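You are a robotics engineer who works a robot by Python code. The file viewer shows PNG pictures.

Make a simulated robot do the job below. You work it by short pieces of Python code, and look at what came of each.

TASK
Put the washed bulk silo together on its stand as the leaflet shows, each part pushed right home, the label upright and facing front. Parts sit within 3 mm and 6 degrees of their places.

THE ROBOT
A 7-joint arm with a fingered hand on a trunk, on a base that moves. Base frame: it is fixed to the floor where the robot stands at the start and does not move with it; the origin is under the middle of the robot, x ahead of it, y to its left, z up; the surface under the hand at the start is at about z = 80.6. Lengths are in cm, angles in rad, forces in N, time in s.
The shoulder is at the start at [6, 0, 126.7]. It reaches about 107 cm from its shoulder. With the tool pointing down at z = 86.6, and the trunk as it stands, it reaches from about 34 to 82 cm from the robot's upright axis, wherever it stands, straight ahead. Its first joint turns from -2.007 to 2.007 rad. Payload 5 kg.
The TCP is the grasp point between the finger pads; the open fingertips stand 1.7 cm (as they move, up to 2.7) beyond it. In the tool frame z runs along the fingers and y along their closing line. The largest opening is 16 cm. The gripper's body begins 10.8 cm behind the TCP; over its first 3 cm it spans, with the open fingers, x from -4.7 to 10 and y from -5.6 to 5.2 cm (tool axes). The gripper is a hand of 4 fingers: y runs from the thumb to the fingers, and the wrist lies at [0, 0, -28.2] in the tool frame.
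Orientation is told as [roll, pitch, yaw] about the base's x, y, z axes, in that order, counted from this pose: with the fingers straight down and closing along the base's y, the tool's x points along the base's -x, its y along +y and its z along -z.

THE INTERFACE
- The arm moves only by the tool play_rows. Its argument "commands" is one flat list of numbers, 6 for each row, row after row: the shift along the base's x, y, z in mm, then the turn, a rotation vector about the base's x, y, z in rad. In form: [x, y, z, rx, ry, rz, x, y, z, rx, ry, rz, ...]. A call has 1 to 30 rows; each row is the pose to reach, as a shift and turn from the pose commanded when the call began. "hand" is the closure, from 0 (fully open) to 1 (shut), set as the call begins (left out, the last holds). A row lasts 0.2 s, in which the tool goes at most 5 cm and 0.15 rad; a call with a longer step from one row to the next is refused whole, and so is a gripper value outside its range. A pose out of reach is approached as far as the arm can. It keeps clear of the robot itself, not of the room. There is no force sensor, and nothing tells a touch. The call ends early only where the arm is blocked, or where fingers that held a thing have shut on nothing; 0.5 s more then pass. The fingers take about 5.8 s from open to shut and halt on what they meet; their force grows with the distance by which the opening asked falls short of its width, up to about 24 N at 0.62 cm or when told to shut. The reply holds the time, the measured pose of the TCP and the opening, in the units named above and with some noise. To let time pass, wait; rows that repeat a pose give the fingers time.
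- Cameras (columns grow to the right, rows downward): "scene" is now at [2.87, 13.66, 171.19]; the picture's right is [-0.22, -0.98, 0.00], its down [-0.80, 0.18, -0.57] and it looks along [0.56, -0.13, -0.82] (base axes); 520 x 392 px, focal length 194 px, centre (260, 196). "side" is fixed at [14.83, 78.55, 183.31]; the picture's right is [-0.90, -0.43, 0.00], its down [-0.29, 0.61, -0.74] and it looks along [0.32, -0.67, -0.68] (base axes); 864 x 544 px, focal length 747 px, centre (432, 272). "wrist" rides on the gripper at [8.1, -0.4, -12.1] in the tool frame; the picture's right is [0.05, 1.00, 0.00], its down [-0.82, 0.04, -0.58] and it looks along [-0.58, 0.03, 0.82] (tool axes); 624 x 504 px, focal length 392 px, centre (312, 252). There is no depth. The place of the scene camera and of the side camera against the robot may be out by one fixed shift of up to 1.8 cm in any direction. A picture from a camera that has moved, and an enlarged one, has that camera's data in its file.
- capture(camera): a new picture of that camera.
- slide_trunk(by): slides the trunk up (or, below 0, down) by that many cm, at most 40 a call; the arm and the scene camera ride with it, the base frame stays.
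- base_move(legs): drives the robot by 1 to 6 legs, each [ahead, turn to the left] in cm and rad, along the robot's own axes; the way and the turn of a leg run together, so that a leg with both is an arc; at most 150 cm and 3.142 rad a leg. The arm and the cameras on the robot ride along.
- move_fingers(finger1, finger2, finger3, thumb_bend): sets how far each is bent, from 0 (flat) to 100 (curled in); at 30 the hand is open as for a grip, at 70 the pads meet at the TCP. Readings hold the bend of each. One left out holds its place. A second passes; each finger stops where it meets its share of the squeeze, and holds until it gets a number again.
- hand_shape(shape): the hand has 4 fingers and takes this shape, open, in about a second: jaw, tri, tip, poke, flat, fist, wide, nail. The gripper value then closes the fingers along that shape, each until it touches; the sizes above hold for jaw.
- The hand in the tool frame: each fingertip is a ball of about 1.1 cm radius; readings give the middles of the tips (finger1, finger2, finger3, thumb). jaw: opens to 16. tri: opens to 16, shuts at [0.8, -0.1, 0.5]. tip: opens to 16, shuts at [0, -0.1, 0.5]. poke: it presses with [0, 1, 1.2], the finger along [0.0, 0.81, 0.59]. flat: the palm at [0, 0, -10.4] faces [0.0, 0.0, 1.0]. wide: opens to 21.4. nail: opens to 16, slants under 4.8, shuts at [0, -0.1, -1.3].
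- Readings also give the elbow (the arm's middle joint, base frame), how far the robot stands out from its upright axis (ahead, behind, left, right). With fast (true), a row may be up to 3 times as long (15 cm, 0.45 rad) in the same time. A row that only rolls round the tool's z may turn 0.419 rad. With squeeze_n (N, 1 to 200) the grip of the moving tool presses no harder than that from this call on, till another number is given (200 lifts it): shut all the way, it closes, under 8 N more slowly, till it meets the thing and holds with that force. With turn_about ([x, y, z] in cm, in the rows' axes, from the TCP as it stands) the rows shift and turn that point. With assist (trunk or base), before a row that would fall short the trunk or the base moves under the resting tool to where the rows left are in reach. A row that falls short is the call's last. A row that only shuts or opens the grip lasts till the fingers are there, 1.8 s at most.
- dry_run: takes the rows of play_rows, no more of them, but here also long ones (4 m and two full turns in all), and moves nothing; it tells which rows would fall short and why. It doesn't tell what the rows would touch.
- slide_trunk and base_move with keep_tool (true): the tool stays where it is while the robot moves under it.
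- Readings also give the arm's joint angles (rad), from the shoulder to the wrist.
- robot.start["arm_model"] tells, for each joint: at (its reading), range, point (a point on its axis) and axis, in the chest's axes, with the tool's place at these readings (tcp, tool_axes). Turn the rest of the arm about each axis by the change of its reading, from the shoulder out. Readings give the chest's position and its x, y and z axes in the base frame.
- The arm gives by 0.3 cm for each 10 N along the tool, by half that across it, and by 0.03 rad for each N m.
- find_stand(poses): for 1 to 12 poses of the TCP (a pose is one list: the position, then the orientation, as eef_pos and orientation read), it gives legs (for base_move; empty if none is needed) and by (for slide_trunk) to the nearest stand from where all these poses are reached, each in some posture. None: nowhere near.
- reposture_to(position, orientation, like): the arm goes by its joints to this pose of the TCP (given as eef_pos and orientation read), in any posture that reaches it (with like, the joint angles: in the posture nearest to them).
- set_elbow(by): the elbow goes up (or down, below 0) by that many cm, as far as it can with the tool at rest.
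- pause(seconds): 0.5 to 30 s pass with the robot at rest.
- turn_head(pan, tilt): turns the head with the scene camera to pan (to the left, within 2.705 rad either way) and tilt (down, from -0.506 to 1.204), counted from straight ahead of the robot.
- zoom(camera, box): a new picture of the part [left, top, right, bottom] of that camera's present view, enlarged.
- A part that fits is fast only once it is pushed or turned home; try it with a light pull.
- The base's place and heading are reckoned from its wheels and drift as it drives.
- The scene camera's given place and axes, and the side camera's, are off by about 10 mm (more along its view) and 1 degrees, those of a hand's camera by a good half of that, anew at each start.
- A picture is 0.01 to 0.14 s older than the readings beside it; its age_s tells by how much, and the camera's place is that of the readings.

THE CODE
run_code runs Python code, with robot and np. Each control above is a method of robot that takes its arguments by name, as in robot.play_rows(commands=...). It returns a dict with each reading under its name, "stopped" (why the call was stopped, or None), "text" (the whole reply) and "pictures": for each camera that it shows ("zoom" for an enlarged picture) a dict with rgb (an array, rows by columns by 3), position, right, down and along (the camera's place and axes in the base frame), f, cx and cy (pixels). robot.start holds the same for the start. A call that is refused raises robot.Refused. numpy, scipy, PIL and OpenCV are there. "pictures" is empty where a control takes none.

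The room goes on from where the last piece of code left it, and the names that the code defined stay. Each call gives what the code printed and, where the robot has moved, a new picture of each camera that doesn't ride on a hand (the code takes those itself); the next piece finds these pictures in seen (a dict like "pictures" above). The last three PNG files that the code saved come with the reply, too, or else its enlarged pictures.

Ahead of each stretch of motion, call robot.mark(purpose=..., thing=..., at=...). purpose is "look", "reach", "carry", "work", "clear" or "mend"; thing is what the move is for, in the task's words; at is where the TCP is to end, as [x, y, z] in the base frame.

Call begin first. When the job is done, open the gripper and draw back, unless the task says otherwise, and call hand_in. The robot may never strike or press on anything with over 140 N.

Request:
begin()

```text
The code runs in /workdir/runs/start0.
clock: 0.0
eef_pos: [36.46, -35.8, 121.47]
orientation: [0.0, -0.001, -0.001]
opening: 16.01
shape: jaw
bend: [30.0, 30.0, 30.0, 30.0]
fingertips: [[3.0, 8.99, 0.72], [0.11, 9.01, 0.71], [-2.98, 9.06, 0.69], [0.02, -9.14, 0.4]]
joint angles: [1.464, 0.209, 0.674, 1.88, -0.51, 1.299, -2.669]
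elbow: [9.79, -10.41, 163.95]
trunk travel left (down, up): [-87.6, 11.4]
robot x, y, heading: [-0.02, -0.12, -0.003]
stands out: [43.1, 30.2, 34.5, 46.7]
chest position: [-0.01, 0.04, 126.68]
chest axes: [[1.0, 0.0, 0.0], [0.0, 1.0, 0.0], [0.0, 0.0, 1.0]]
head pan, tilt: [-0.222, 0.962]
at 0 s; pictures: scene, side
```

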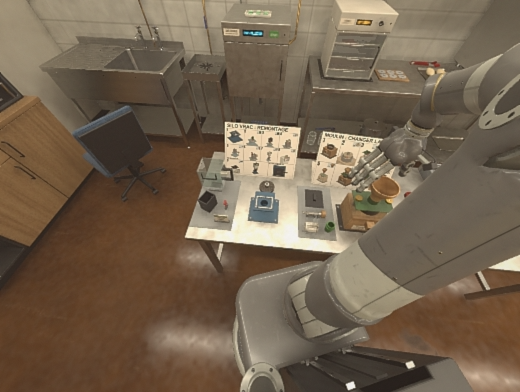

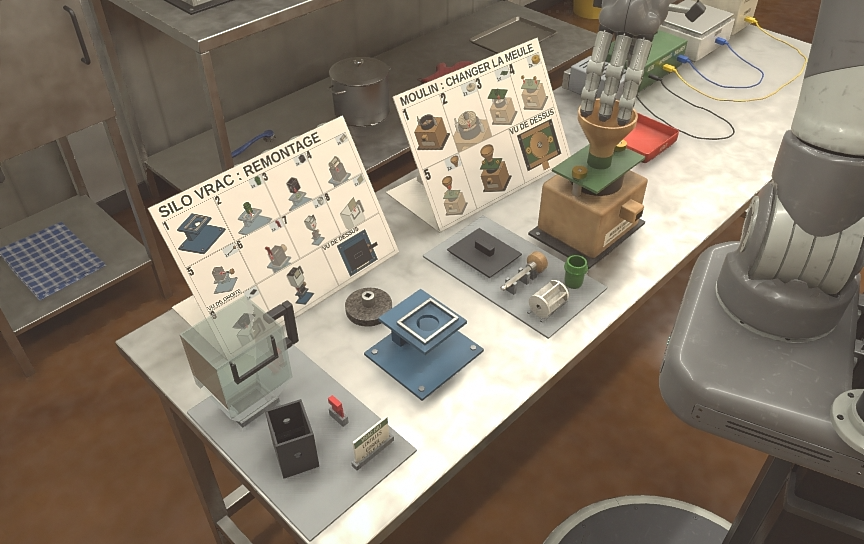

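```python
print(robot.start.keys())
print(robot.start['arm_model'])
from PIL import Image
def z(cam,box,name):
    r=robot.zoom(camera=cam,box=box)
    p=r['pictures']['zoom']
    Image.fromarray(p['rgb']).save(name)
    print(p['rgb'].shape,{k:v for k,v in p.items() if k!='rgb'})
    return p
a=z('side',[140,110,410,340],'a.png')
b=z('scene',[220,115,305,185],'b.png')
```

```text
dict_keys(['stopped', 'text', 'clock', 'eef_pos', 'orientation', 'opening', 'shape', 'bend', 'fingertips', 'joint angles', 'elbow', 'trunk travel left (down, up)', 'robot x, y, heading', 'stands out', 'chest position', 'chest axes', 'head pan, tilt', 'pictures', 'arm_model'])
{'at': [1.46398, 0.20909, 0.67352, 1.87989, -0.50894, 1.29818, -2.66791], 'range': [[-1.95477, 1.95477], [-0.31416, 2.70526], [-2.56563, 2.56563], [0.03491, 2.56563], [-2.86234, 2.86234], [-2.86234, 2.86234], [-3.00197, 3.00197]], 'point': [[6.0, 0.0, -9.99], [6.0, 0.01, 0.01], [6.25, -2.39, 11.36], [9.63, -10.72, 37.21], [18.88, -19.86, 35.01], [36.56, -35.85, 22.93], [36.56, -35.85, 15.93]], 'axis': [[0.0, 0.0, -1.0], [0.9943, 0.1066, 0.0], [0.0221, -0.2064, 0.9782], [0.7122, 0.6899, 0.1295], [0.6617, -0.5982, -0.4521], [0.7706, 0.3946, -0.5006], [-0.0003, -0.0003, -1.0]], 'slides': [False, False, False, False, False, False, False], 'tcp': [36.55, -35.86, -5.25], 'tool_axes': [[-1.0, 0.0004, 0.0003], [0.0004, 1.0, -0.0003], [-0.0003, -0.0003, -1.0]]}
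(544, 864, 3) {'position': array([ 14.83,  78.55, 183.31]), 'right': array([-0.902 , -0.4318,  0.    ]), 'down': array([-0.2915,  0.6091, -0.7376]), 'along': array([ 0.3185, -0.6653, -0.6752]), 'f': 1767.6, 'cx': 803.3, 'cy': 383.2, 'age_s': 0.136}
(392, 520, 3) {'position': array([  2.87,  13.66, 171.19]), 'right': array([-0.2195, -0.9756,  0.    ]), 'down': array([-0.8003,  0.1801, -0.5719]), 'along': array([ 0.5579, -0.1255, -0.8203]), 'f': 1088.0, 'cx': 246.0, 'cy': 453.6, 'age_s': 0.108}
at 0 s; pictures: a.png, b.png
```

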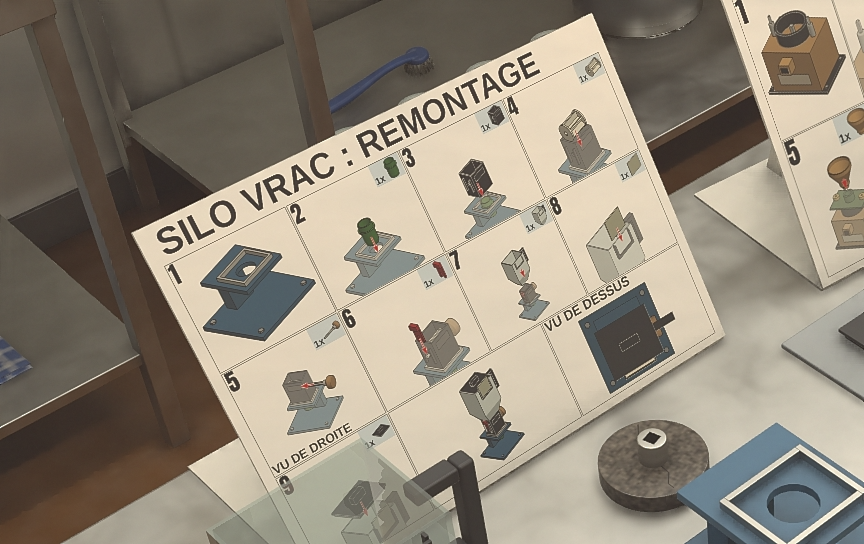

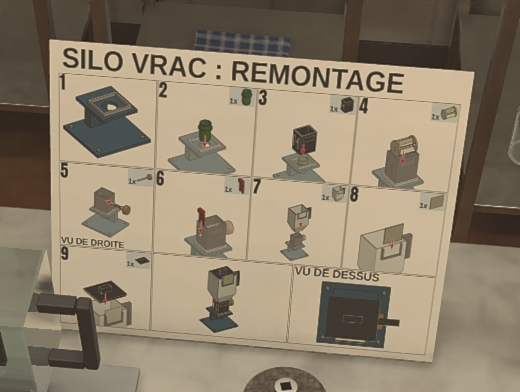

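```python
def z(cam,box,name=None):
    r=robot.zoom(camera=cam,box=box)
    p=r['pictures']['zoom']
    if name: Image.fromarray(p['rgb']).save(name)
    return p
a=z('side',[160,170,290,260],'a.png')
b=z('side',[255,135,385,225],'b.png')
b=z('side',[195,225,325,315],'c.png')
```

```text
at 0 s; pictures: a.png, b.png, c.png
```

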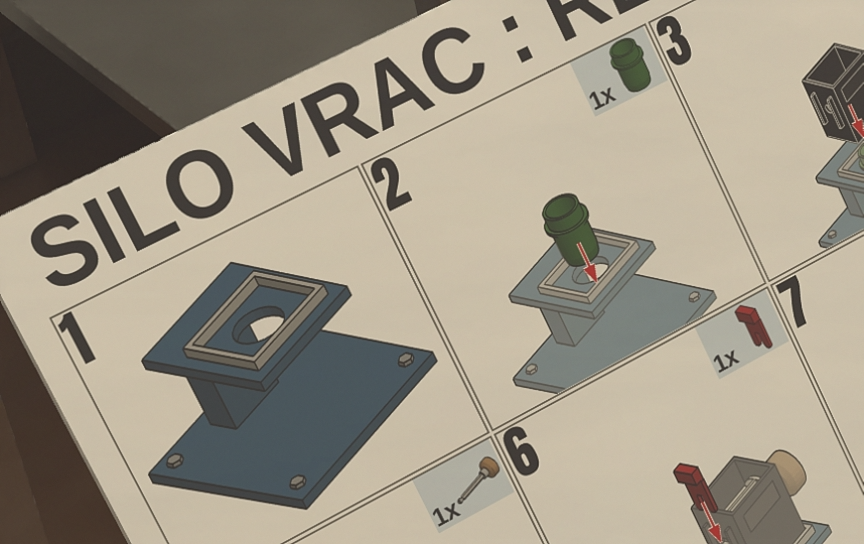

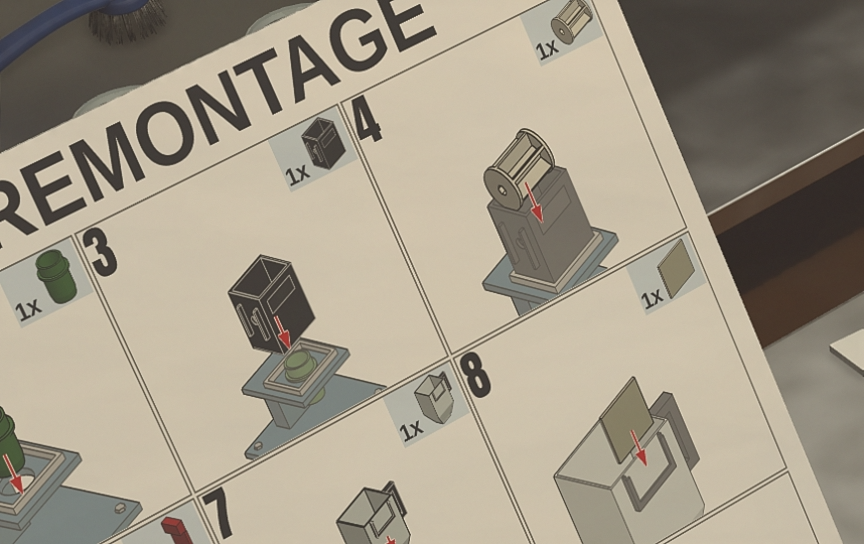

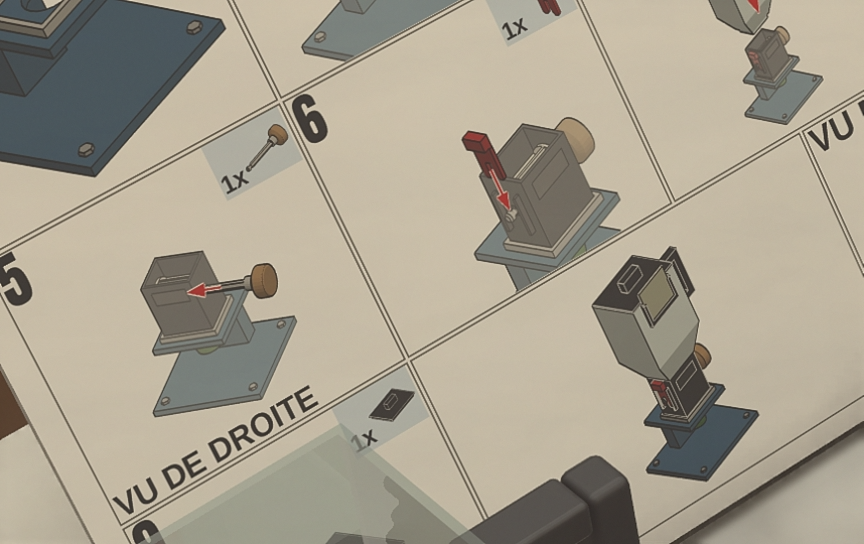

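```python
a=z('side',[285,185,405,275],'a.png')
b=z('side',[215,255,345,345],'b.png')
b=z('scene',[220,143,295,182],'c.png')
```

```text
at 0 s; pictures: a.png, b.png, c.png
```

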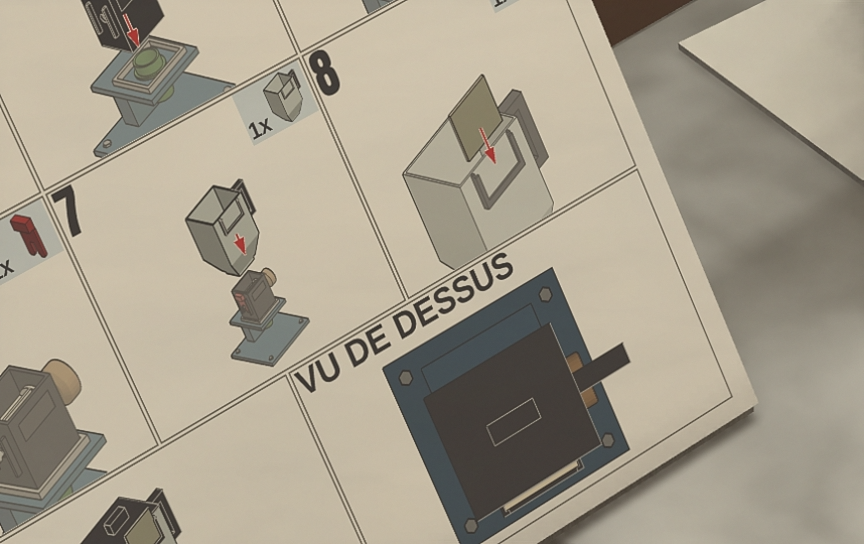

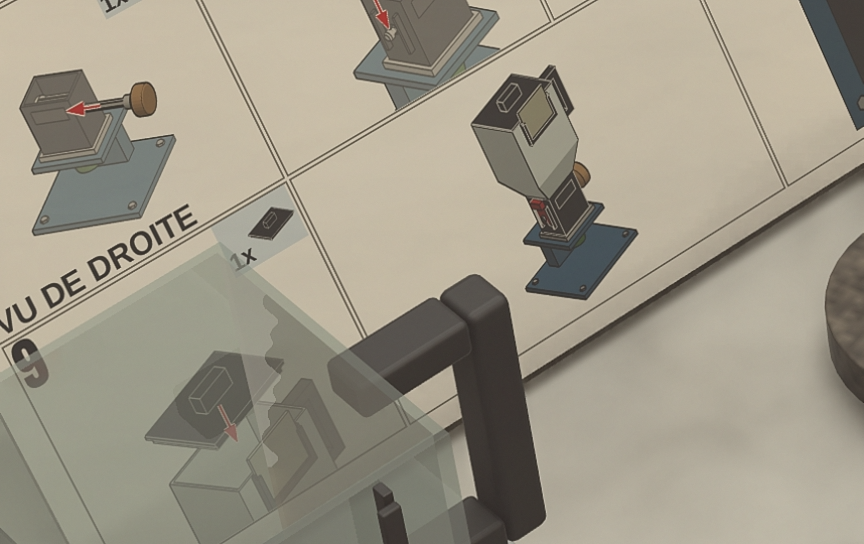

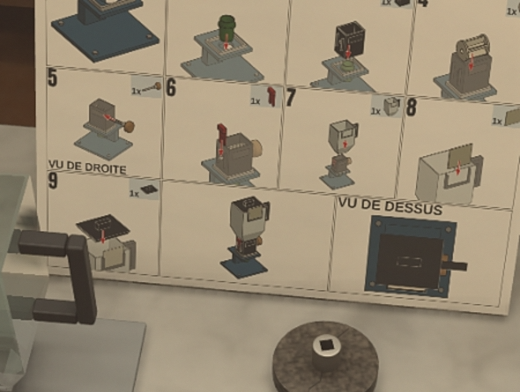

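```python
a=z('side',[160,280,430,500],'a.png')
b=z('side',[340,270,500,410],'b.png')
b=z('side',[430,210,620,340],'c.png')
```

```text
at 0 s; pictures: a.png, b.png, c.png
```

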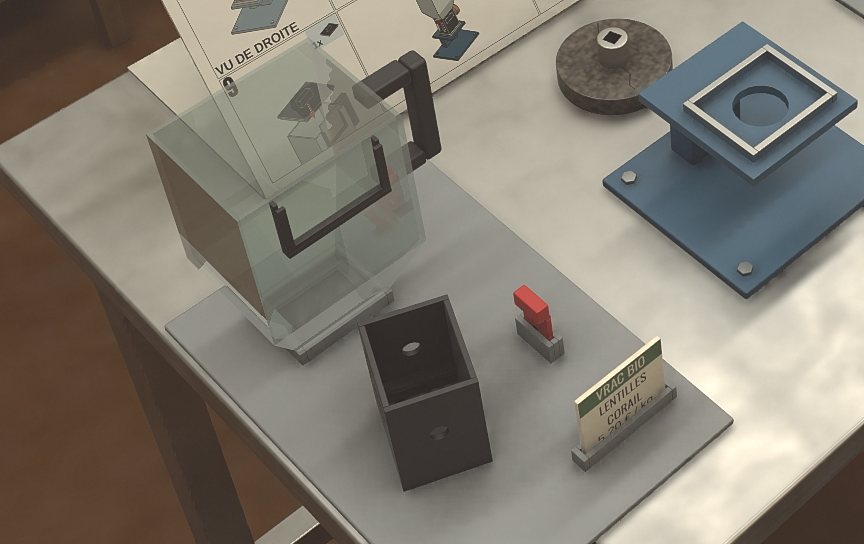

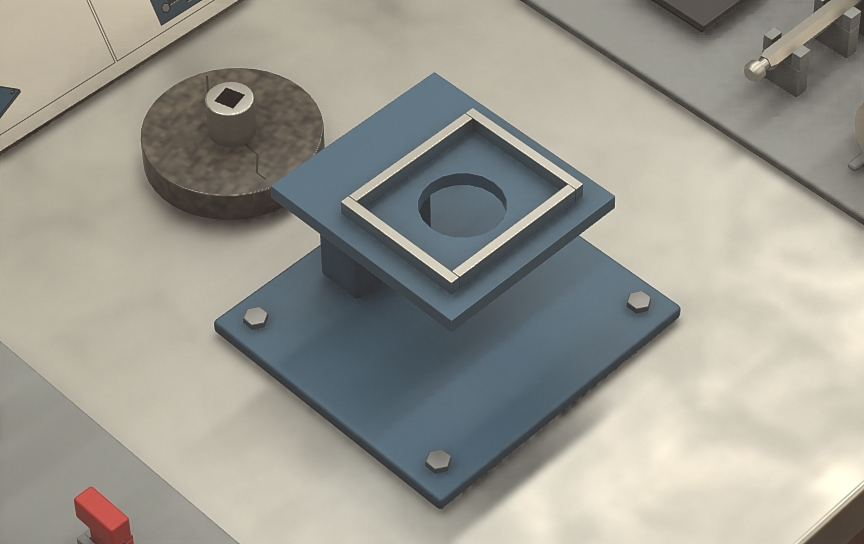

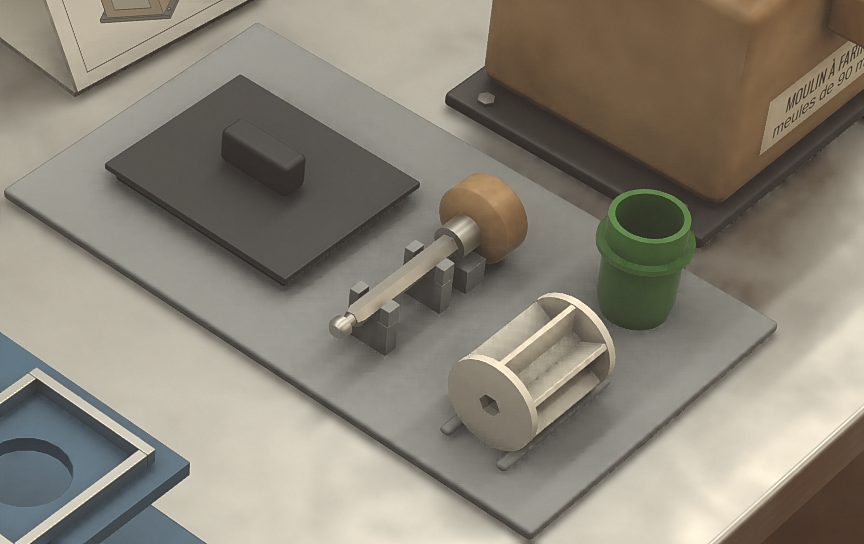

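```python
a=z('scene',[180,150,265,235],'a.png')
b=z('scene',[225,170,310,235],'b.png')
b=z('scene',[280,180,365,245],'c.png')
```

```text
at 0 s; pictures: a.png, b.png, c.png
```

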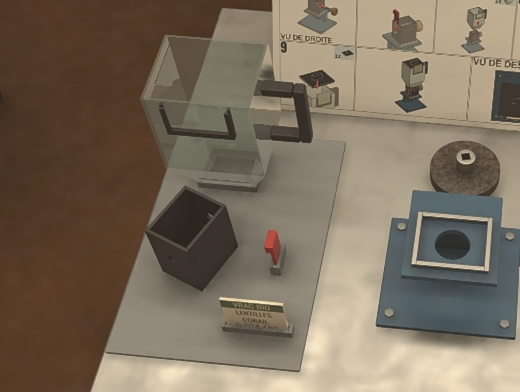

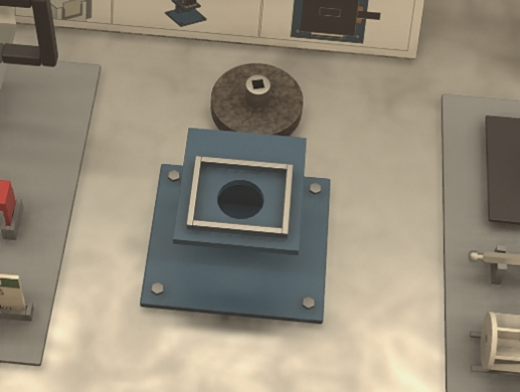

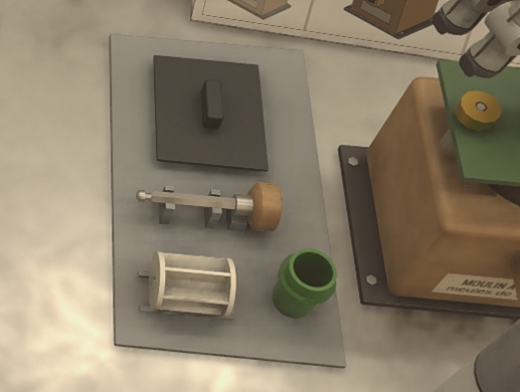

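```python
a=z('side',[230,392,374,483],'a.png')
b=z('side',[290,385,434,476],'b.png')
b=z('side',[470,240,614,331],'c.png')
```

```text
at 0 s; pictures: a.png, b.png, c.png
```

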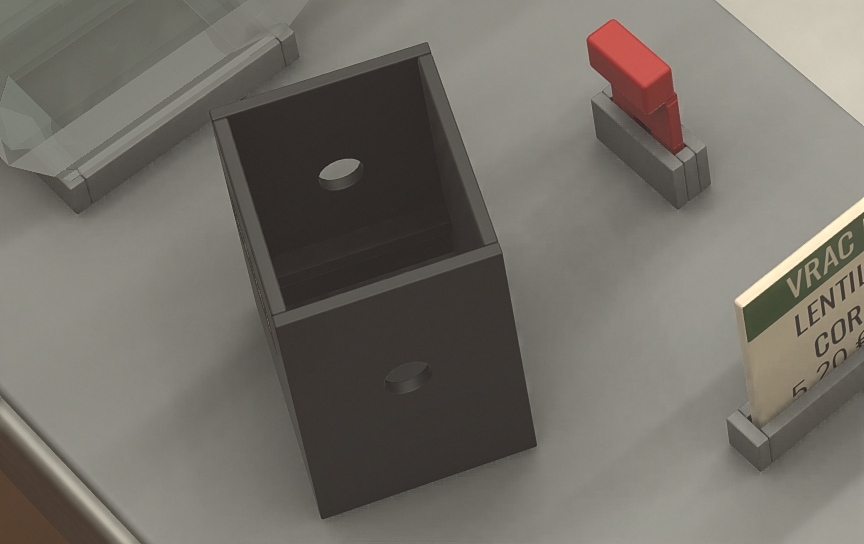

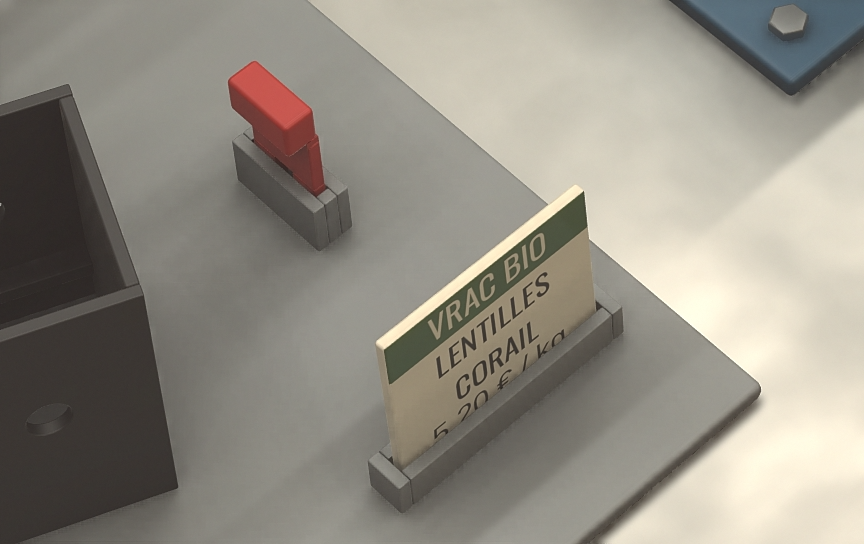

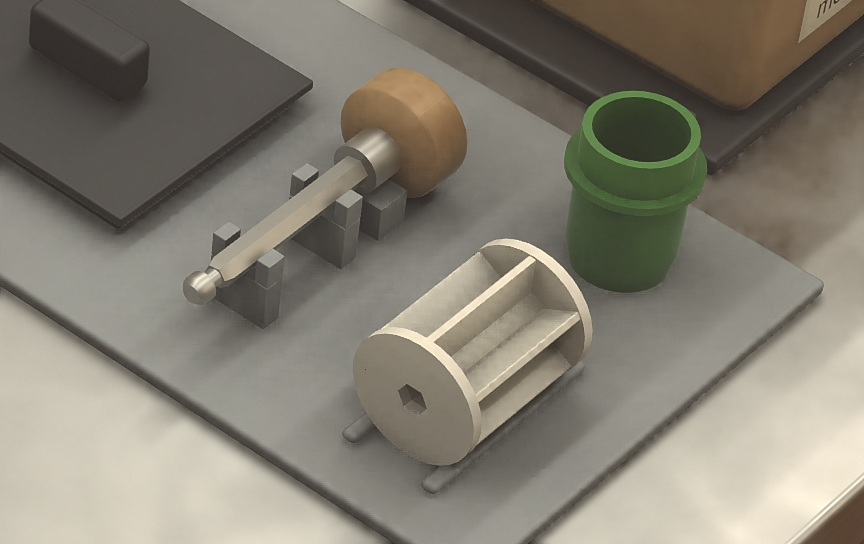

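```python
r=robot.capture(camera='wrist')
w0=r['pictures']['wrist']
print(r['text'])
print({k:v for k,v in w0.items() if k!='rgb'})
Image.fromarray(w0['rgb']).save('a.png')
b=z('side',[530,0,720,140],'b.png')
b=z('scene',[335,110,445,200],'c.png')
```

```text
taken
{'position': array([ 28.58, -36.49, 133.62]), 'right': array([-5.040e-02,  9.987e-01, -6.000e-04]), 'down': array([0.8156, 0.0416, 0.577 ]), 'along': array([ 0.5763,  0.0286, -0.8167]), 'f': 392.4, 'cx': 312.0, 'cy': 252.0, 'age_s': 0.131}
at 0 s; pictures: a.png, b.png, c.png
```

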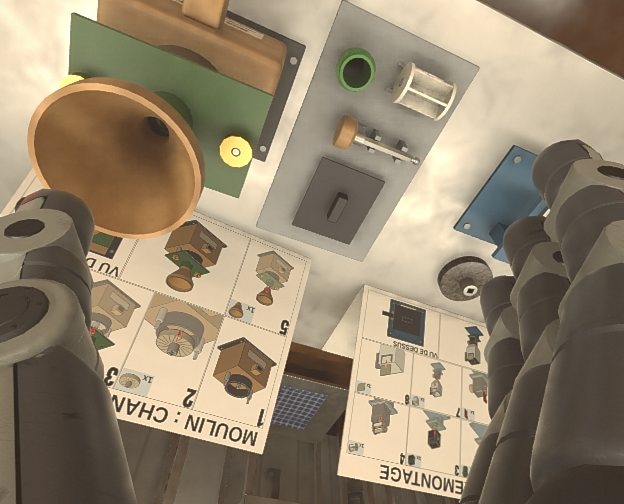

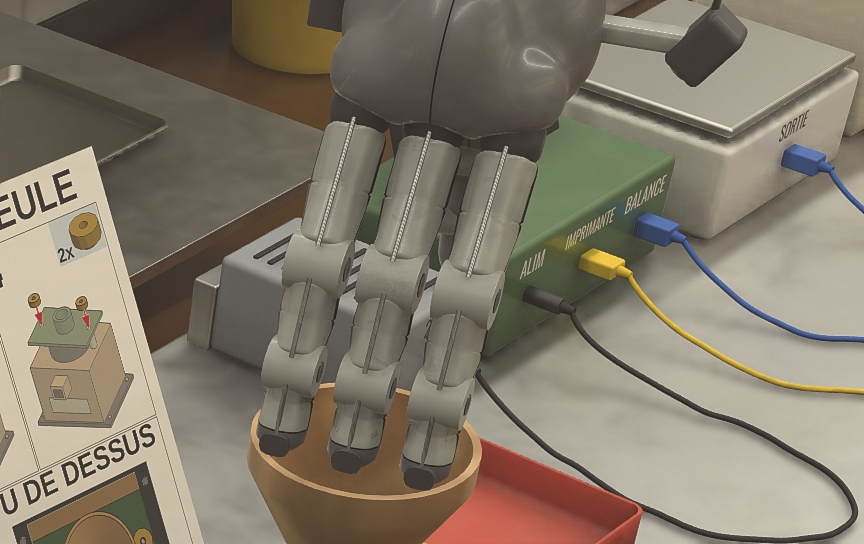

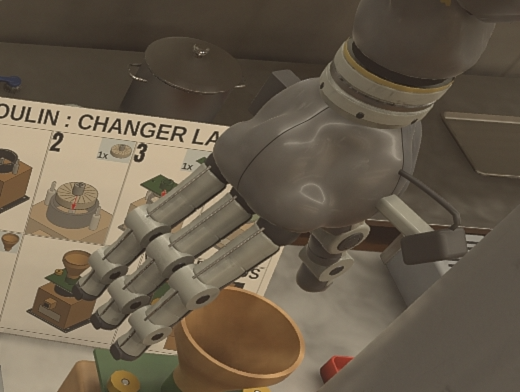

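```python
P={}
def Z(key,cam,box,name=None):
    r=robot.zoom(camera=cam,box=box)
    p=dict(r['pictures']['zoom']); p['cam']=cam
    p['read']={k:v for k,v in r.items() if k not in('pictures',)}
    P[key]=p
    if name: Image.fromarray(p['rgb']).save(name)
    return p
Z('w0a','wrist',[320,30,476,170],'a.png')
Z('w0b','wrist',[245,130,415,270],'b.png')
Z('w0c','wrist',[420,135,570,310],'c.png')
for k in P: print(k,{kk:v for kk,v in P[k].items() if kk!='rgb'})
```

```text
w0a {'position': array([ 28.58, -36.49, 133.62]), 'right': array([-5.040e-02,  9.987e-01, -6.000e-04]), 'down': array([0.8156, 0.0416, 0.577 ]), 'along': array([ 0.5763,  0.0286, -0.8167]), 'f': 1412.8, 'cx': 2.4, 'cy': 799.2, 'age_s': 0.131, 'cam': 'wrist', 'read': {'stopped': None, 'text': '3.60 times; it has an f, cx and cy of its own', '3.60 times; it has an f, cx and cy of its own': ''}}
w0b {'position': array([ 28.58, -36.49, 133.62]), 'right': array([-5.040e-02,  9.987e-01, -6.000e-04]), 'down': array([0.8156, 0.0416, 0.577 ]), 'along': array([ 0.5763,  0.0286, -0.8167]), 'f': 1412.8, 'cx': 247.2, 'cy': 439.2, 'age_s': 0.131, 'cam': 'wrist', 'read': {'stopped': None, 'text': '3.60 times; it has an f, cx and cy of its own', '3.60 times; it has an f, cx and cy of its own': ''}}
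w0c {'position': array([ 28.58, -36.49, 133.62]), 'right': array([-5.040e-02,  9.987e-01, -6.000e-04]), 'down': array([0.8156, 0.0416, 0.577 ]), 'along': array([ 0.5763,  0.0286, -0.8167]), 'f': 1130.2, 'cx': -215.0, 'cy': 337.0, 'age_s': 0.131, 'cam': 'wrist', 'read': {'stopped': None, 'text': '2.88 times; it has an f, cx and cy of its own', '2.88 times; it has an f, cx and cy of its own': ''}}
at 0 s; pictures: a.png, b.png, c.png
```

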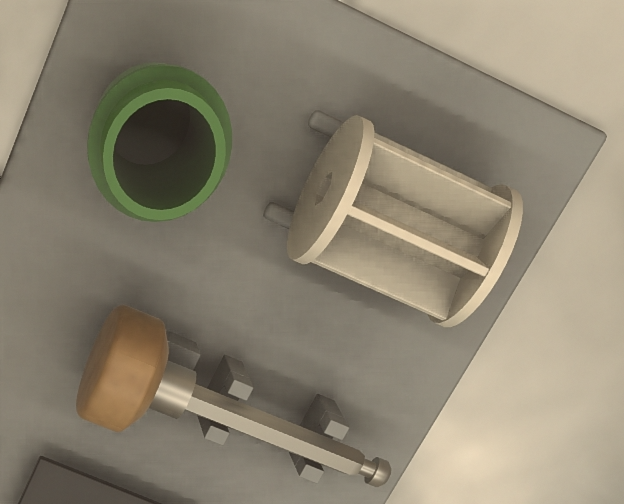

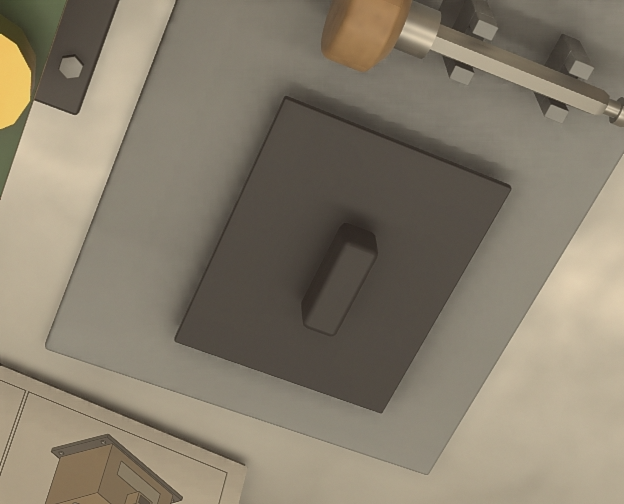

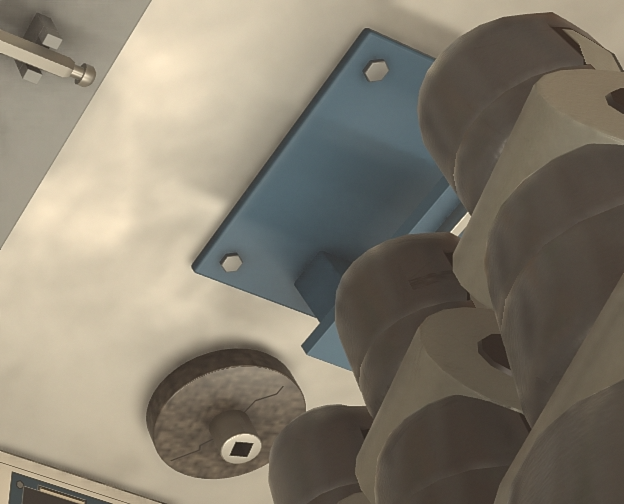

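```python
from scipy.spatial.transform import Rotation as Rot
from scipy.optimize import least_squares
import cv2
np.set_printoptions(precision=2,suppress=True,linewidth=160)
Z('s_left','side',[160,280,430,500]);Z('s_stand','side',[340,270,500,410]);Z('s_right','side',[430,210,620,340])
Z('s_hous','side',[230,392,374,483]);Z('s_lab','side',[290,385,434,476]);Z('s_rot','side',[470,240,614,331])
Z('c_left','scene',[180,150,265,235]);Z('c_stand','scene',[225,170,310,235]);Z('c_right','scene',[280,180,365,245])
Z('s_leaf','side',[140,110,410,340]);Z('c_leaf','scene',[220,115,305,185])
Z('s_hand','side',[530,0,720,140]);Z('c_hand','scene',[335,110,445,200])
P['w0']=dict(w0,cam='wrist')
OBS={}
def ob(key,**pts):
    for n,uv in pts.items(): OBS[(key,n)]=np.array(uv,float)
ob('s_left',bBL=(629,177),bFL=(745,268),mLFR=(734,421))
ob('s_stand',bBL=(256,316),bFL=(438,459),bFR=(638,300),stone=(229.5,97),fBL=(342,203),fBR=(472,109),fFR=(582,185),fFL=(455,284),tBL=(271,189),tBR=(435,72),tFR=(615,196),tFL=(452,322))
ob('s_right',lBL=(105,166),lBR=(240,74),lFR=(420,184),lFL=(286,281),mRBL=(4,191),mRBR=(256,22),mRFR=(778,325),mRFL=(530,537),spout=(650,216),mbB=(486,98))
ob('c_stand',bBL=(174,175),bBR=(315.5,188),bFL=(157.5,288),bFR=(308.5,302),stone=(258,84),fBL=(195,156),fBR=(293,164),fFR=(290,235),fFL=(187,226),tBL=(188,128),tBR=(306,138),tFR=(298,250),tFL=(173,239))
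ob('c_right',lBL=(154,56),lBR=(258,65),lFR=(268,169),lFL=(157,160),mRBL=(110,33),mRBR=(303,51),mRFR=(345,366),mRFL=(114,344),spout=(314,269),mbB=(353,161))
ob('w0a',spout=(164.5,153.5),mRFL=(607,134))
ob('w0b',lFR=(285,97),lFL=(511,187),lBL=(382,413),lBR=(175,341),mRBR=(45,348),mRBL=(428,475),mbB=(71,67))
ob('w0c',bFR=(376,71),bBR=(232,263),stone=(241,449),tBR=(306,353))
ob('s_hous',hA=(210,114),hB=(428,42),hC=(502,251),hD=(275,326),hDb=(323,518),hCb=(537,446))
ob('c_left',hA=(186,185),hB=(226,204),hC=(187,252),hD=(146,231),hCb=(200,291),mLFR=(299,370))
ob('s_leaf',kTL=(132,233),kTR=(591,14),kBR=(724,337))
ob('c_leaf',kTL=(50,40),kTR=(474,71),kBR=(432,361))
ob('w0',kTR=(337,477),kBR=(364,286))
CAL={'side':np.zeros(6),'scene':np.zeros(6),'wrist':np.zeros(6)}
def camof(p,cal=None):
    cal=cal or CAL
    R=np.array([p['right'],p['down'],p['along']]).T
    U,_,Vt=np.linalg.svd(R);R=U@Vt
    c=cal[p['cam']]
    return np.array(p['position'])+R@c[:3], R@Rot.from_rotvec(c[3:]).as_matrix()
def proj(p,X,cal=None):
    if isinstance(p,str):p=P[p]
    o,R=camof(p,cal); q=(np.asarray(X,float)-o)@R
    return np.stack([p['cx']+p['f']*q[...,0]/q[...,2],p['cy']+p['f']*q[...,1]/q[...,2]],-1)
def ray(p,uv,cal=None):
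    if isinstance(p,str):p=P[p]
    o,R=camof(p,cal); d=R@np.array([(uv[0]-p['cx'])/p['f'],(uv[1]-p['cy'])/p['f'],1]);return o,d/np.linalg.norm(d)
def atz(p,uv,zz):
    o,d=ray(p,uv);return o+d*(zz-o[2])/d[2]
def tri(*obs):
    A=np.zeros((3,3));b=np.zeros(3);rs=[ray(k,uv) for k,uv in obs]
    for o,d in rs:
        M=np.eye(3)-np.outer(d,d);A+=M;b+=M@o
    X=np.linalg.solve(A,b)
    return X,np.array([np.linalg.norm(np.cross(X-o,d)) for o,d in rs])
names=sorted({n for k,n in OBS})
for n in names:
    o=[(k,uv) for (k,nn),uv in OBS.items() if nn==n]
    if len({P[k]['cam'] for k,_ in o})>1: print(n,*tri(*o))
```

```text
bBL [61.39  4.21 84.36] [0.24 0.27 0.51]
bBR [60.97 -9.19 77.99] [0.3 0.3]
bFL [50.45  7.88 84.24] [0.2  0.23 0.43]
bFR [47.8  -6.01 81.07] [0.93 1.33 0.82]
fBL [57.26  3.07 92.45] [0.34 0.34]
fBR [54.73 -4.59 92.42] [0.33 0.33]
fFL [50.86  5.1  92.37] [0.33 0.33]
fFR [48.47 -2.69 92.09] [0.37 0.37]
hA [67.09 27.29 91.5 ] [0.36 0.36]
hB [63.24 23.16 91.81] [0.32 0.32]
hC [58.1  27.73 91.66] [0.39 0.39]
hCb [57.87 28.05 83.84] [0.33 0.33]
hD [61.94 31.87 91.47] [0.43 0.43]
kBR [ 72.55 -24.26  80.35] [0.88 1.59 0.93]
kTL [ 97.69  11.61 108.51] [0.62 0.62]
kTR [ 86.49 -29.25 106.45] [0.88 1.53 0.78]
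lBL [ 63.09 -28.    81.65] [0.89 1.55 0.86]
lBR [ 59.71 -37.21  81.93] [0.87 1.58 0.87]
lFL [ 51.89 -24.07  81.67] [0.93 1.46 0.84]
lFR [ 48.61 -33.34  81.83] [0.89 1.42 0.8 ]
mLFR [45.98 18.58 83.34] [0.2 0.2]
mRBL [ 67.35 -25.27  80.52] [0.91 1.57 0.85]
mRBR [ 61.07 -42.85  80.81] [0.86 1.64 0.9 ]
mRFL [ 36.38 -14.6   80.43] [0.96 1.23 0.78]
mRFR [ 29.04 -28.91  84.81] [0.1 0.1]
mbB [ 47.99 -41.48  81.43] [0.87 1.49 0.84]
spout [ 36.69 -30.54  86.55] [0.92 1.22 0.74]
stone [70.   -7.15 83.83] [0.95 1.55 0.84]
tBL [60.87  2.91 91.52] [0.36 0.36]
tBR [59.53 -8.59 88.7 ] [0.93 1.43 0.81]
tFL [50.41  6.34 91.5 ] [0.31 0.31]
tFR [47.07 -2.98 91.84] [0.3 0.3]
at 0 s; pictures: 035_zoom.png, 036_zoom.png, 037_zoom.png
```

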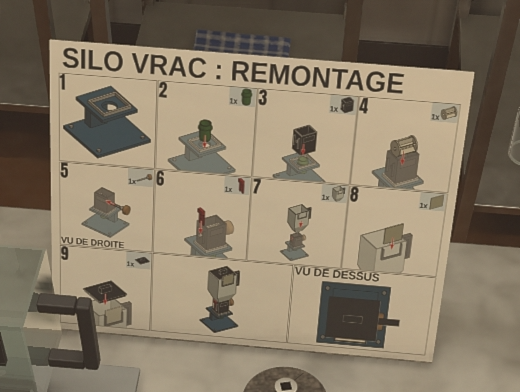

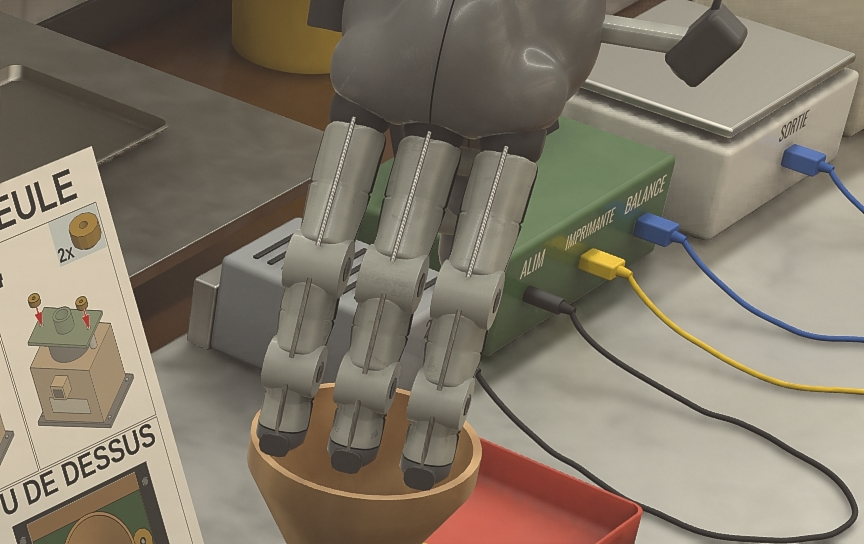

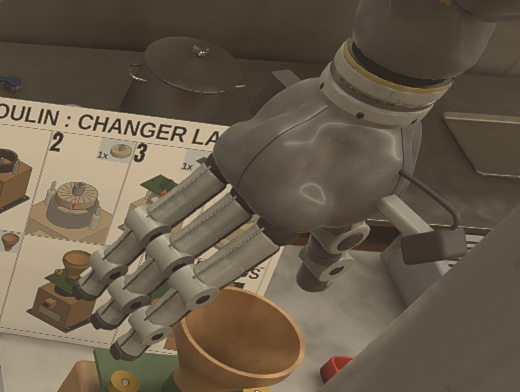

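```python
R0=np.diag([-1.,1,-1])
def toolR(rpy): return Rot.from_euler('xyz',rpy).as_matrix()@R0
st=robot.start
Rt=toolR(st['orientation']);pt=np.array(st['eef_pos'])
KNOWN={}
for n,ft in zip(['f1_0','f2_0','f3_0'],st['fingertips']): KNOWN[n]=(pt+Rt@np.array(ft),0.5)
ob('s_hand',f3_0=(284,428),f2_0=(355,443),f1_0=(428,459))
ob('c_hand',f3_0=(88,284),f2_0=(106,313),f1_0=(126,343))
LEVEL=[['mRBL','mRBR','mRFR','mRFL','mLFR'],['bBL','bBR','bFL','bFR'],['fBL','fBR','fFL','fFR'],['tBL','tBR','tFL','tFR'],['lBL','lBR','lFL','lFR'],['hA','hB','hC','hD'],['kTL','kTR']]
ZPRI={'mRFL':(80.9,0.3)}
PT={}
SHOT={}   # per wrist pose correction
def shot(p): return p.get('shot')
def camof(p,cal=None,shots=None):
    cal=cal or CAL
    if '_R' not in p:
        R=np.array([p['right'],p['down'],p['along']]).T
        U,_,Vt=np.linalg.svd(R);p['_R']=U@Vt
    R=p['_R']
    c=cal[p['cam']]
    s=(shots if shots is not None else SHOT).get(p.get('shot'))
    if s is not None: c=c+s
    return np.array(p['position'])+R@c[:3], R@Rot.from_rotvec(c[3:]).as_matrix()
for k in ['w0','w0a','w0b','w0c']: P[k]['shot']='w0'
def bundle(verbose=True):
    names=[]
    for n in sorted({n for k,n in OBS}):
        o=[(k,uv) for (k,nn),uv in OBS.items() if nn==n]
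        if len({(P[k]['cam'],P[k].get('shot')) for k,_ in o})>1:
            names.append(n)
            if n not in PT: PT[n]=tri(*o)[0]
        elif n in KNOWN:
            names.append(n);PT[n]=KNOWN[n][0]
    cams=list(CAL);shots=sorted({P[k]['shot'] for k,n in OBS if P[k].get('shot')})
    idx={n:i for i,n in enumerate(names)}
    bykey={}
    for (k,n),uv in OBS.items():
        if n in idx: bykey.setdefault(k,[]).append((idx[n],uv,n))
    def unpack(x):
        cal={c:x[6*i:6*i+6] for i,c in enumerate(cams)};j=6*len(cams)
        sh={s:x[j+6*i:j+6*i+6] for i,s in enumerate(shots)};j+=6*len(shots)
        return cal,sh,x[j:].reshape(-1,3)
    def res(x,det=False):
        cal,sh,X=unpack(x);r=[];D=[]
        for k,l in bykey.items():
            p=P[k];o,R=camof(p,cal,sh);q=(X[[i for i,_,_ in l]]-o)@R
            e=np.stack([p['cx']+p['f']*q[:,0]/q[:,2],p['cy']+p['f']*q[:,1]/q[:,2]],-1)-np.array([uv for _,uv,_ in l])
            sg=np.array([4 if n in KNOWN else 1.0 for _,_,n in l])[:,None]
            r.append((e/sg).ravel());D+=[(k,n,ee) for (_,_,n),ee in zip(l,e)]
        for c in cams:
            s=np.array([.4,.4,.5,.007,.007,.007]) if c=='wrist' else np.array([1.1,1.1,1.4,.013,.013,.013])
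            r.append(cal[c]/s)
        for s in shots: r.append(sh[s]/np.array([.05,.05,.05,.001,.001,.001]))
        for g in LEVEL:
            zz=X[[idx[n] for n in g if n in idx],2];r.append((zz-zz.mean())/0.03)
        for n,(zz,s) in ZPRI.items(): r.append([(X[idx[n],2]-zz)/s])
        for n,(Xk,s) in KNOWN.items():
            if n in idx:r.append((X[idx[n]]-Xk)/s)
        if det:return D
        return np.concatenate(r)
    x0=np.concatenate([CAL[c] for c in cams]+[SHOT.get(s,np.zeros(6)) for s in shots]+[PT[n] for n in names])
    sol=least_squares(res,x0,loss='soft_l1',f_scale=2,x_scale='jac')
    cal,sh,X=unpack(sol.x);CAL.update(cal);SHOT.update(sh)
    for n in names:PT[n]=X[idx[n]]
    D=res(sol.x,True)
    print('rms',np.sqrt(np.mean([e@e for k,n,e in D if n not in KNOWN])))
    for c in cams:print(c,CAL[c][:3],np.degrees(CAL[c][3:]))
    for k,n,e in D:
        if np.linalg.norm(e)>2.5:print('  res',k,n,e)
    if verbose:
        for n in names:print(n,PT[n])
bundle()
```

```text
rms 0.6913930498662014
side [-0.76  0.37  1.35] [ 0.   -0.16 -0.01]
scene [-0.18 -0.25  0.65] [0.47 0.74 0.03]
wrist [ 0.22  0.06 -0.01] [-0.26  0.54 -0.11]
  res c_stand fFR [-1.89 -1.67]
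bBL [63.83  2.56 81.45]
bBR [59.56 -9.82 81.45]
bFL [52.57  6.41 81.45]
bFR [48.35 -5.96 81.45]
f1_0 [ 33.34 -26.9  121.  ]
f2_0 [ 36.32 -26.89 120.98]
f3_0 [ 39.3  -26.92 120.93]
fBL [59.68  1.38 89.73]
fBR [57.1  -6.43 89.72]
fFL [53.1   3.53 89.72]
fFR [50.59 -4.25 89.71]
hA [69.34 26.36 89.35]
hB [65.57 22.02 89.36]
hC [60.33 26.72 89.36]
hCb [60.09 27.02 81.33]
hD [64.16 30.99 89.36]
kBR [ 73.08 -24.16  80.58]
kTL [100.74  10.2  106.61]
kTR [ 86.99 -29.09 106.6 ]
lBL [ 63.73 -27.91  81.84]
lBR [ 60.5  -37.23  81.86]
lFL [ 52.54 -24.    81.85]
lFR [ 49.31 -33.3   81.85]
mLFR [47.97 17.4  80.72]
mRBL [ 67.93 -25.19  80.72]
mRBR [ 61.91 -42.93  80.71]
mRFL [ 37.02 -14.54  80.72]
mRFR [ 30.98 -32.3   80.72]
mbB [ 48.79 -41.55  81.28]
spout [ 37.4  -30.47  86.6 ]
stone [70.41 -7.07 84.26]
tBL [63.27  1.34 89.01]
tBR [60.01 -8.51 89.01]
tFL [52.56  4.91 89.01]
tFR [49.29 -4.82 89.02]
at 0 s; pictures: none, as the robot has not moved
```

```python
def ang(a,b): d=np.asarray(b)-np.asarray(a);return np.degrees(np.arctan2(d[1],d[0]))
for a,b in [('bFL','bBL'),('bFR','bBR'),('bFR','bFL'),('bBR','bBL'),('fFL','fBL'),('fFR','fBR'),('fFR','fFL'),('fBR','fBL'),('tFL','tBL'),('tFR','tBR'),('mRFL','mRBL'),('mRFR','mRBR'),('lFL','lBL'),('lFR','lFL'),('hC','hB'),('hD','hA'),('hB','hA'),('hC','hD')]:
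    print(a,b,round(ang(PT[a],PT[b]),2),round(np.linalg.norm(PT[a]-PT[b]),2))
YAW=np.radians(-18.9)
U=np.array([np.cos(YAW),np.sin(YAW),0]);V=np.array([-np.sin(YAW),np.cos(YAW),0]);W=np.array([0,0,1.])
def circ(c,r,a=(1,0,0),b=(0,1,0),n=48):
    t=np.linspace(0,2*np.pi,n+1)[:,None];return np.asarray(c)+r*(np.cos(t)*np.asarray(a)+np.sin(t)*np.asarray(b))
def rect(c,a,b):
    c=np.asarray(c);return np.array([c+a+b,c+a-b,c-a-b,c-a+b,c+a+b])
def box(c,a,b,h):
    r0=rect(np.asarray(c),a,b);r1=r0+h
    return [r0,r1]+[np.array([r0[i],r1[i]]) for i in range(4)]
def draw(key,curves,name,s=1,gain=1.0,crop=None):
    p=P[key] if isinstance(key,str) else key
    im=p['rgb'].astype(float)
    im=(255*(im/255)**(1/gain)).astype(np.uint8)
    im=cv2.resize(im,None,fx=s,fy=s,interpolation=cv2.INTER_CUBIC).copy()
    cols=[(255,0,0),(0,255,255),(255,0,255),(255,255,0),(0,255,0)]
    for i,c in enumerate(curves):
        uv=(proj(p,np.atleast_2d(c))+0.0)*s
        if len(uv)==1: cv2.circle(im,tuple(int(x) for x in np.round(uv[0]*16)),32,cols[i%5],-1,cv2.LINE_AA,4)
        else: cv2.polylines(im,[np.round(uv*16).astype(np.int32)],False,cols[i%5],1,cv2.LINE_AA,4)
    if crop: im=im[int(crop[1]*s):int(crop[3]*s),int(crop[0]*s):int(crop[2]*s)]
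    Image.fromarray(im).save(name)
sp=PT['spout']
print([np.linalg.norm(atz('s_rot',uv,sp[2])-sp) for uv in [(582,126),(700,133),(592,127),(692,133)]])
cs=[circ(sp,1.8),circ(sp-[0,0,1.3],2.15),circ(sp-[0,0,1.3],1.8),circ(sp-[0,0,1.6],2.15),circ([sp[0],sp[1],80.75],1.8)]
# rotor
e1,_=tri(('s_rot',(432,339)),('w0a',(487,273)));e2,_=tri(('s_rot',(532,258)),('w0a',(350,209)))
print('vane',e1,e2,ang(e2,e1),np.linalg.norm(e1-e2))
tip,r_=tri(('s_rot',(195,290)),('w0a',(386,474)));print('tip',tip,r_)
for a,b in [((226,231),(311,473)),((270,259),(336,431)),((305,172),(216,435)),((349,199),(240,390))]: print(tri(('s_rot',a),('w0a',b)))
draw('s_rot',cs,'a.png');draw('w0a',cs,'b.png',1.5)
hc=np.mean([PT[n] for n in['fBL','fBR','fFL','fFR']],0);hc[2]=89.0
print(hc)
draw('s_stand',[circ(hc,1.9),rect(hc+[0,0,.7],U*2.95,V*3.6)],'c.png',1.5)
```

```text
bFL bBL -18.88 11.89
bFR bBR -19.04 11.85
bFR bFL 71.15 13.06
bBR bBL 70.97 13.09
fFL fBL -18.07 6.93
fFR fBR -18.52 6.86
fFR fFL 72.17 8.17
fBR fBL 71.7 8.23
tFL tBL -18.45 11.3
tFR tBR -18.97 11.34
mRFL mRBL -19.0 32.69
mRFR mRBR -18.96 32.7
lFL lBL -19.25 11.85
lFR lFL 70.82 9.85
hC hB -41.86 7.04
hD hA -41.8 6.94
hB hA 49.02 5.75
hC hD 48.08 5.74
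[np.float64(1.9096724960832832), np.float64(1.8486908297799738), np.float64(1.5921084089493887), np.float64(1.5936995891013832)]
vane [ 40.52 -19.28  85.75] [ 38.88 -24.17  85.65] 71.388970044372 5.160451093160016
tip [ 48.6  -20.39  83.5 ] [0. 0.]
(array([ 48.66, -23.25,  83.64]), array([0.01, 0.01]))
(array([ 46.95, -22.64,  83.65]), array([0.04, 0.04]))
(array([ 47.38, -27.01,  83.65]), array([0.01, 0.01]))
(array([ 45.64, -26.4 ,  83.66]), array([0.02, 0.02]))
[55.12 -1.45 89.  ]
at 0 s; pictures: a.png, b.png, c.png
```

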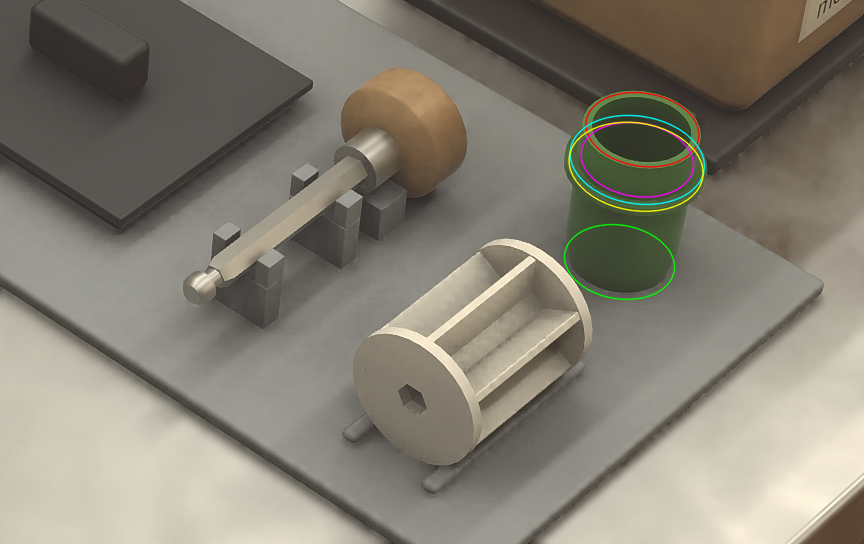

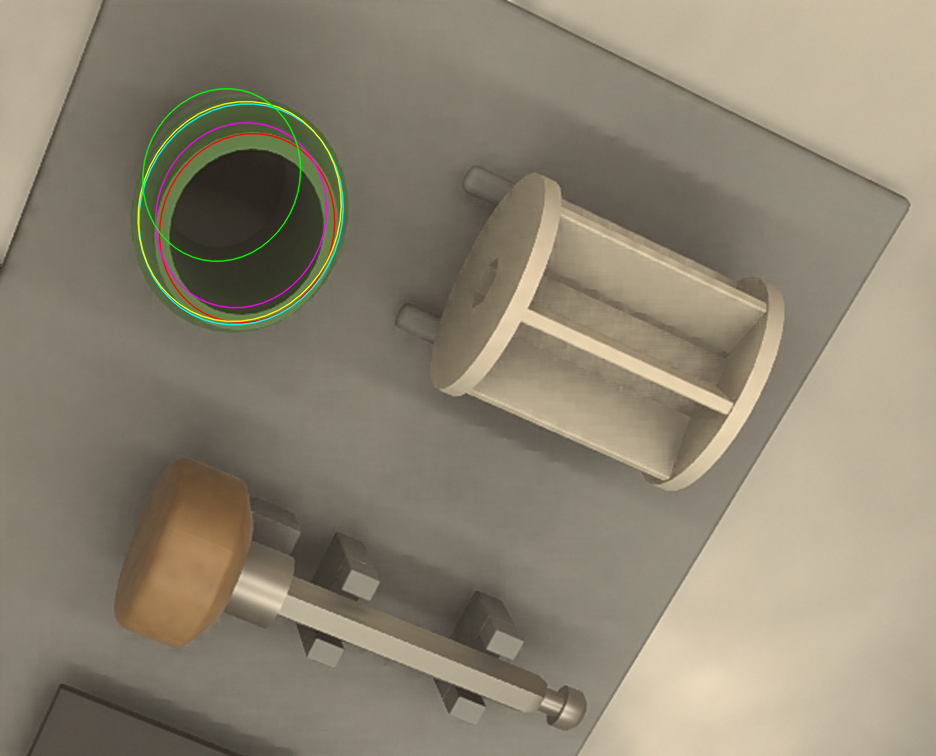

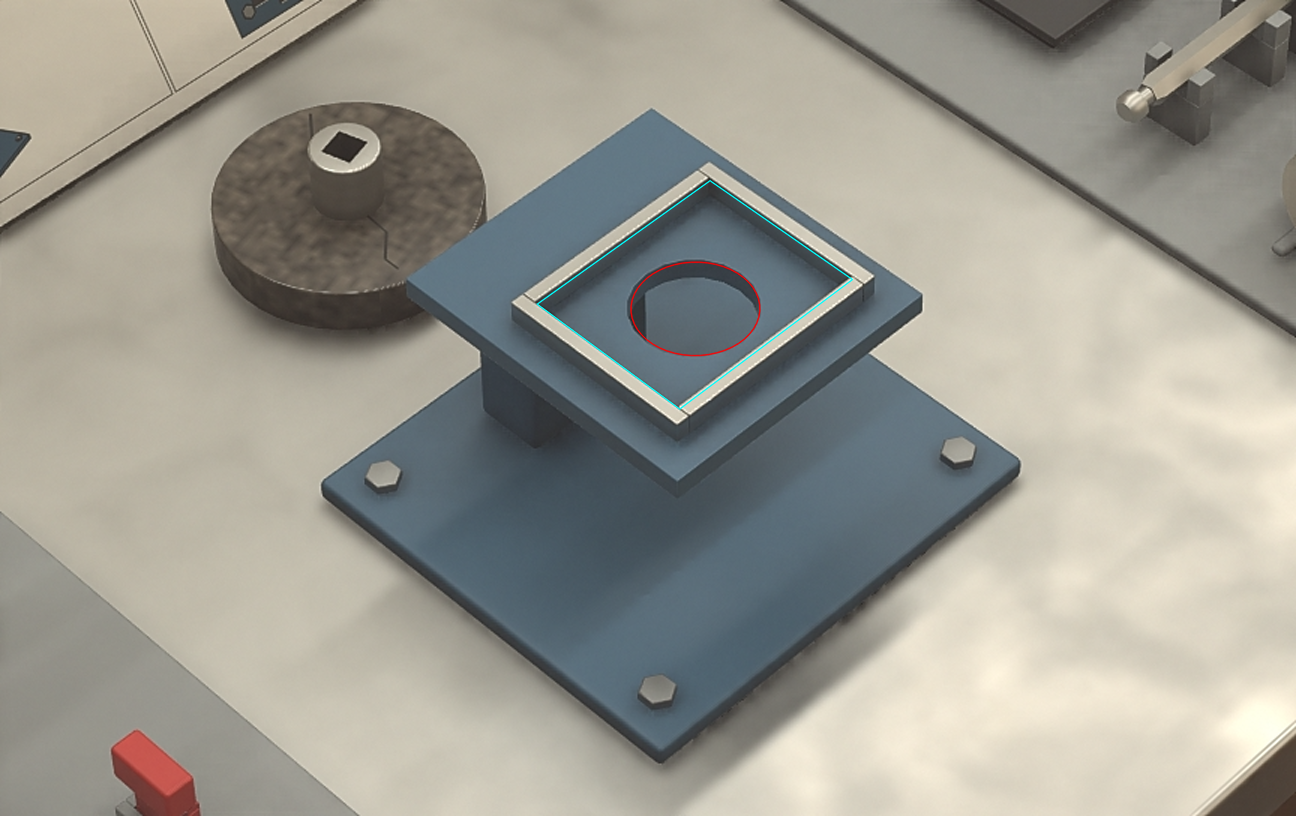

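```python
Z('s_hop','side',[150,285,330,435],'a.png');Z('c_hop','scene',[185,150,250,200],'b.png');Z('c_lab','scene',[195,185,245,228],'c.png')
for k,n in [('c_hop','b.png'),('c_lab','c.png')]: draw(k,[],n,2,1.4)
draw('s_hop',[],'a.png',1.5,1.2)
```

```text
at 0 s; pictures: b.png, c.png, a.png
```

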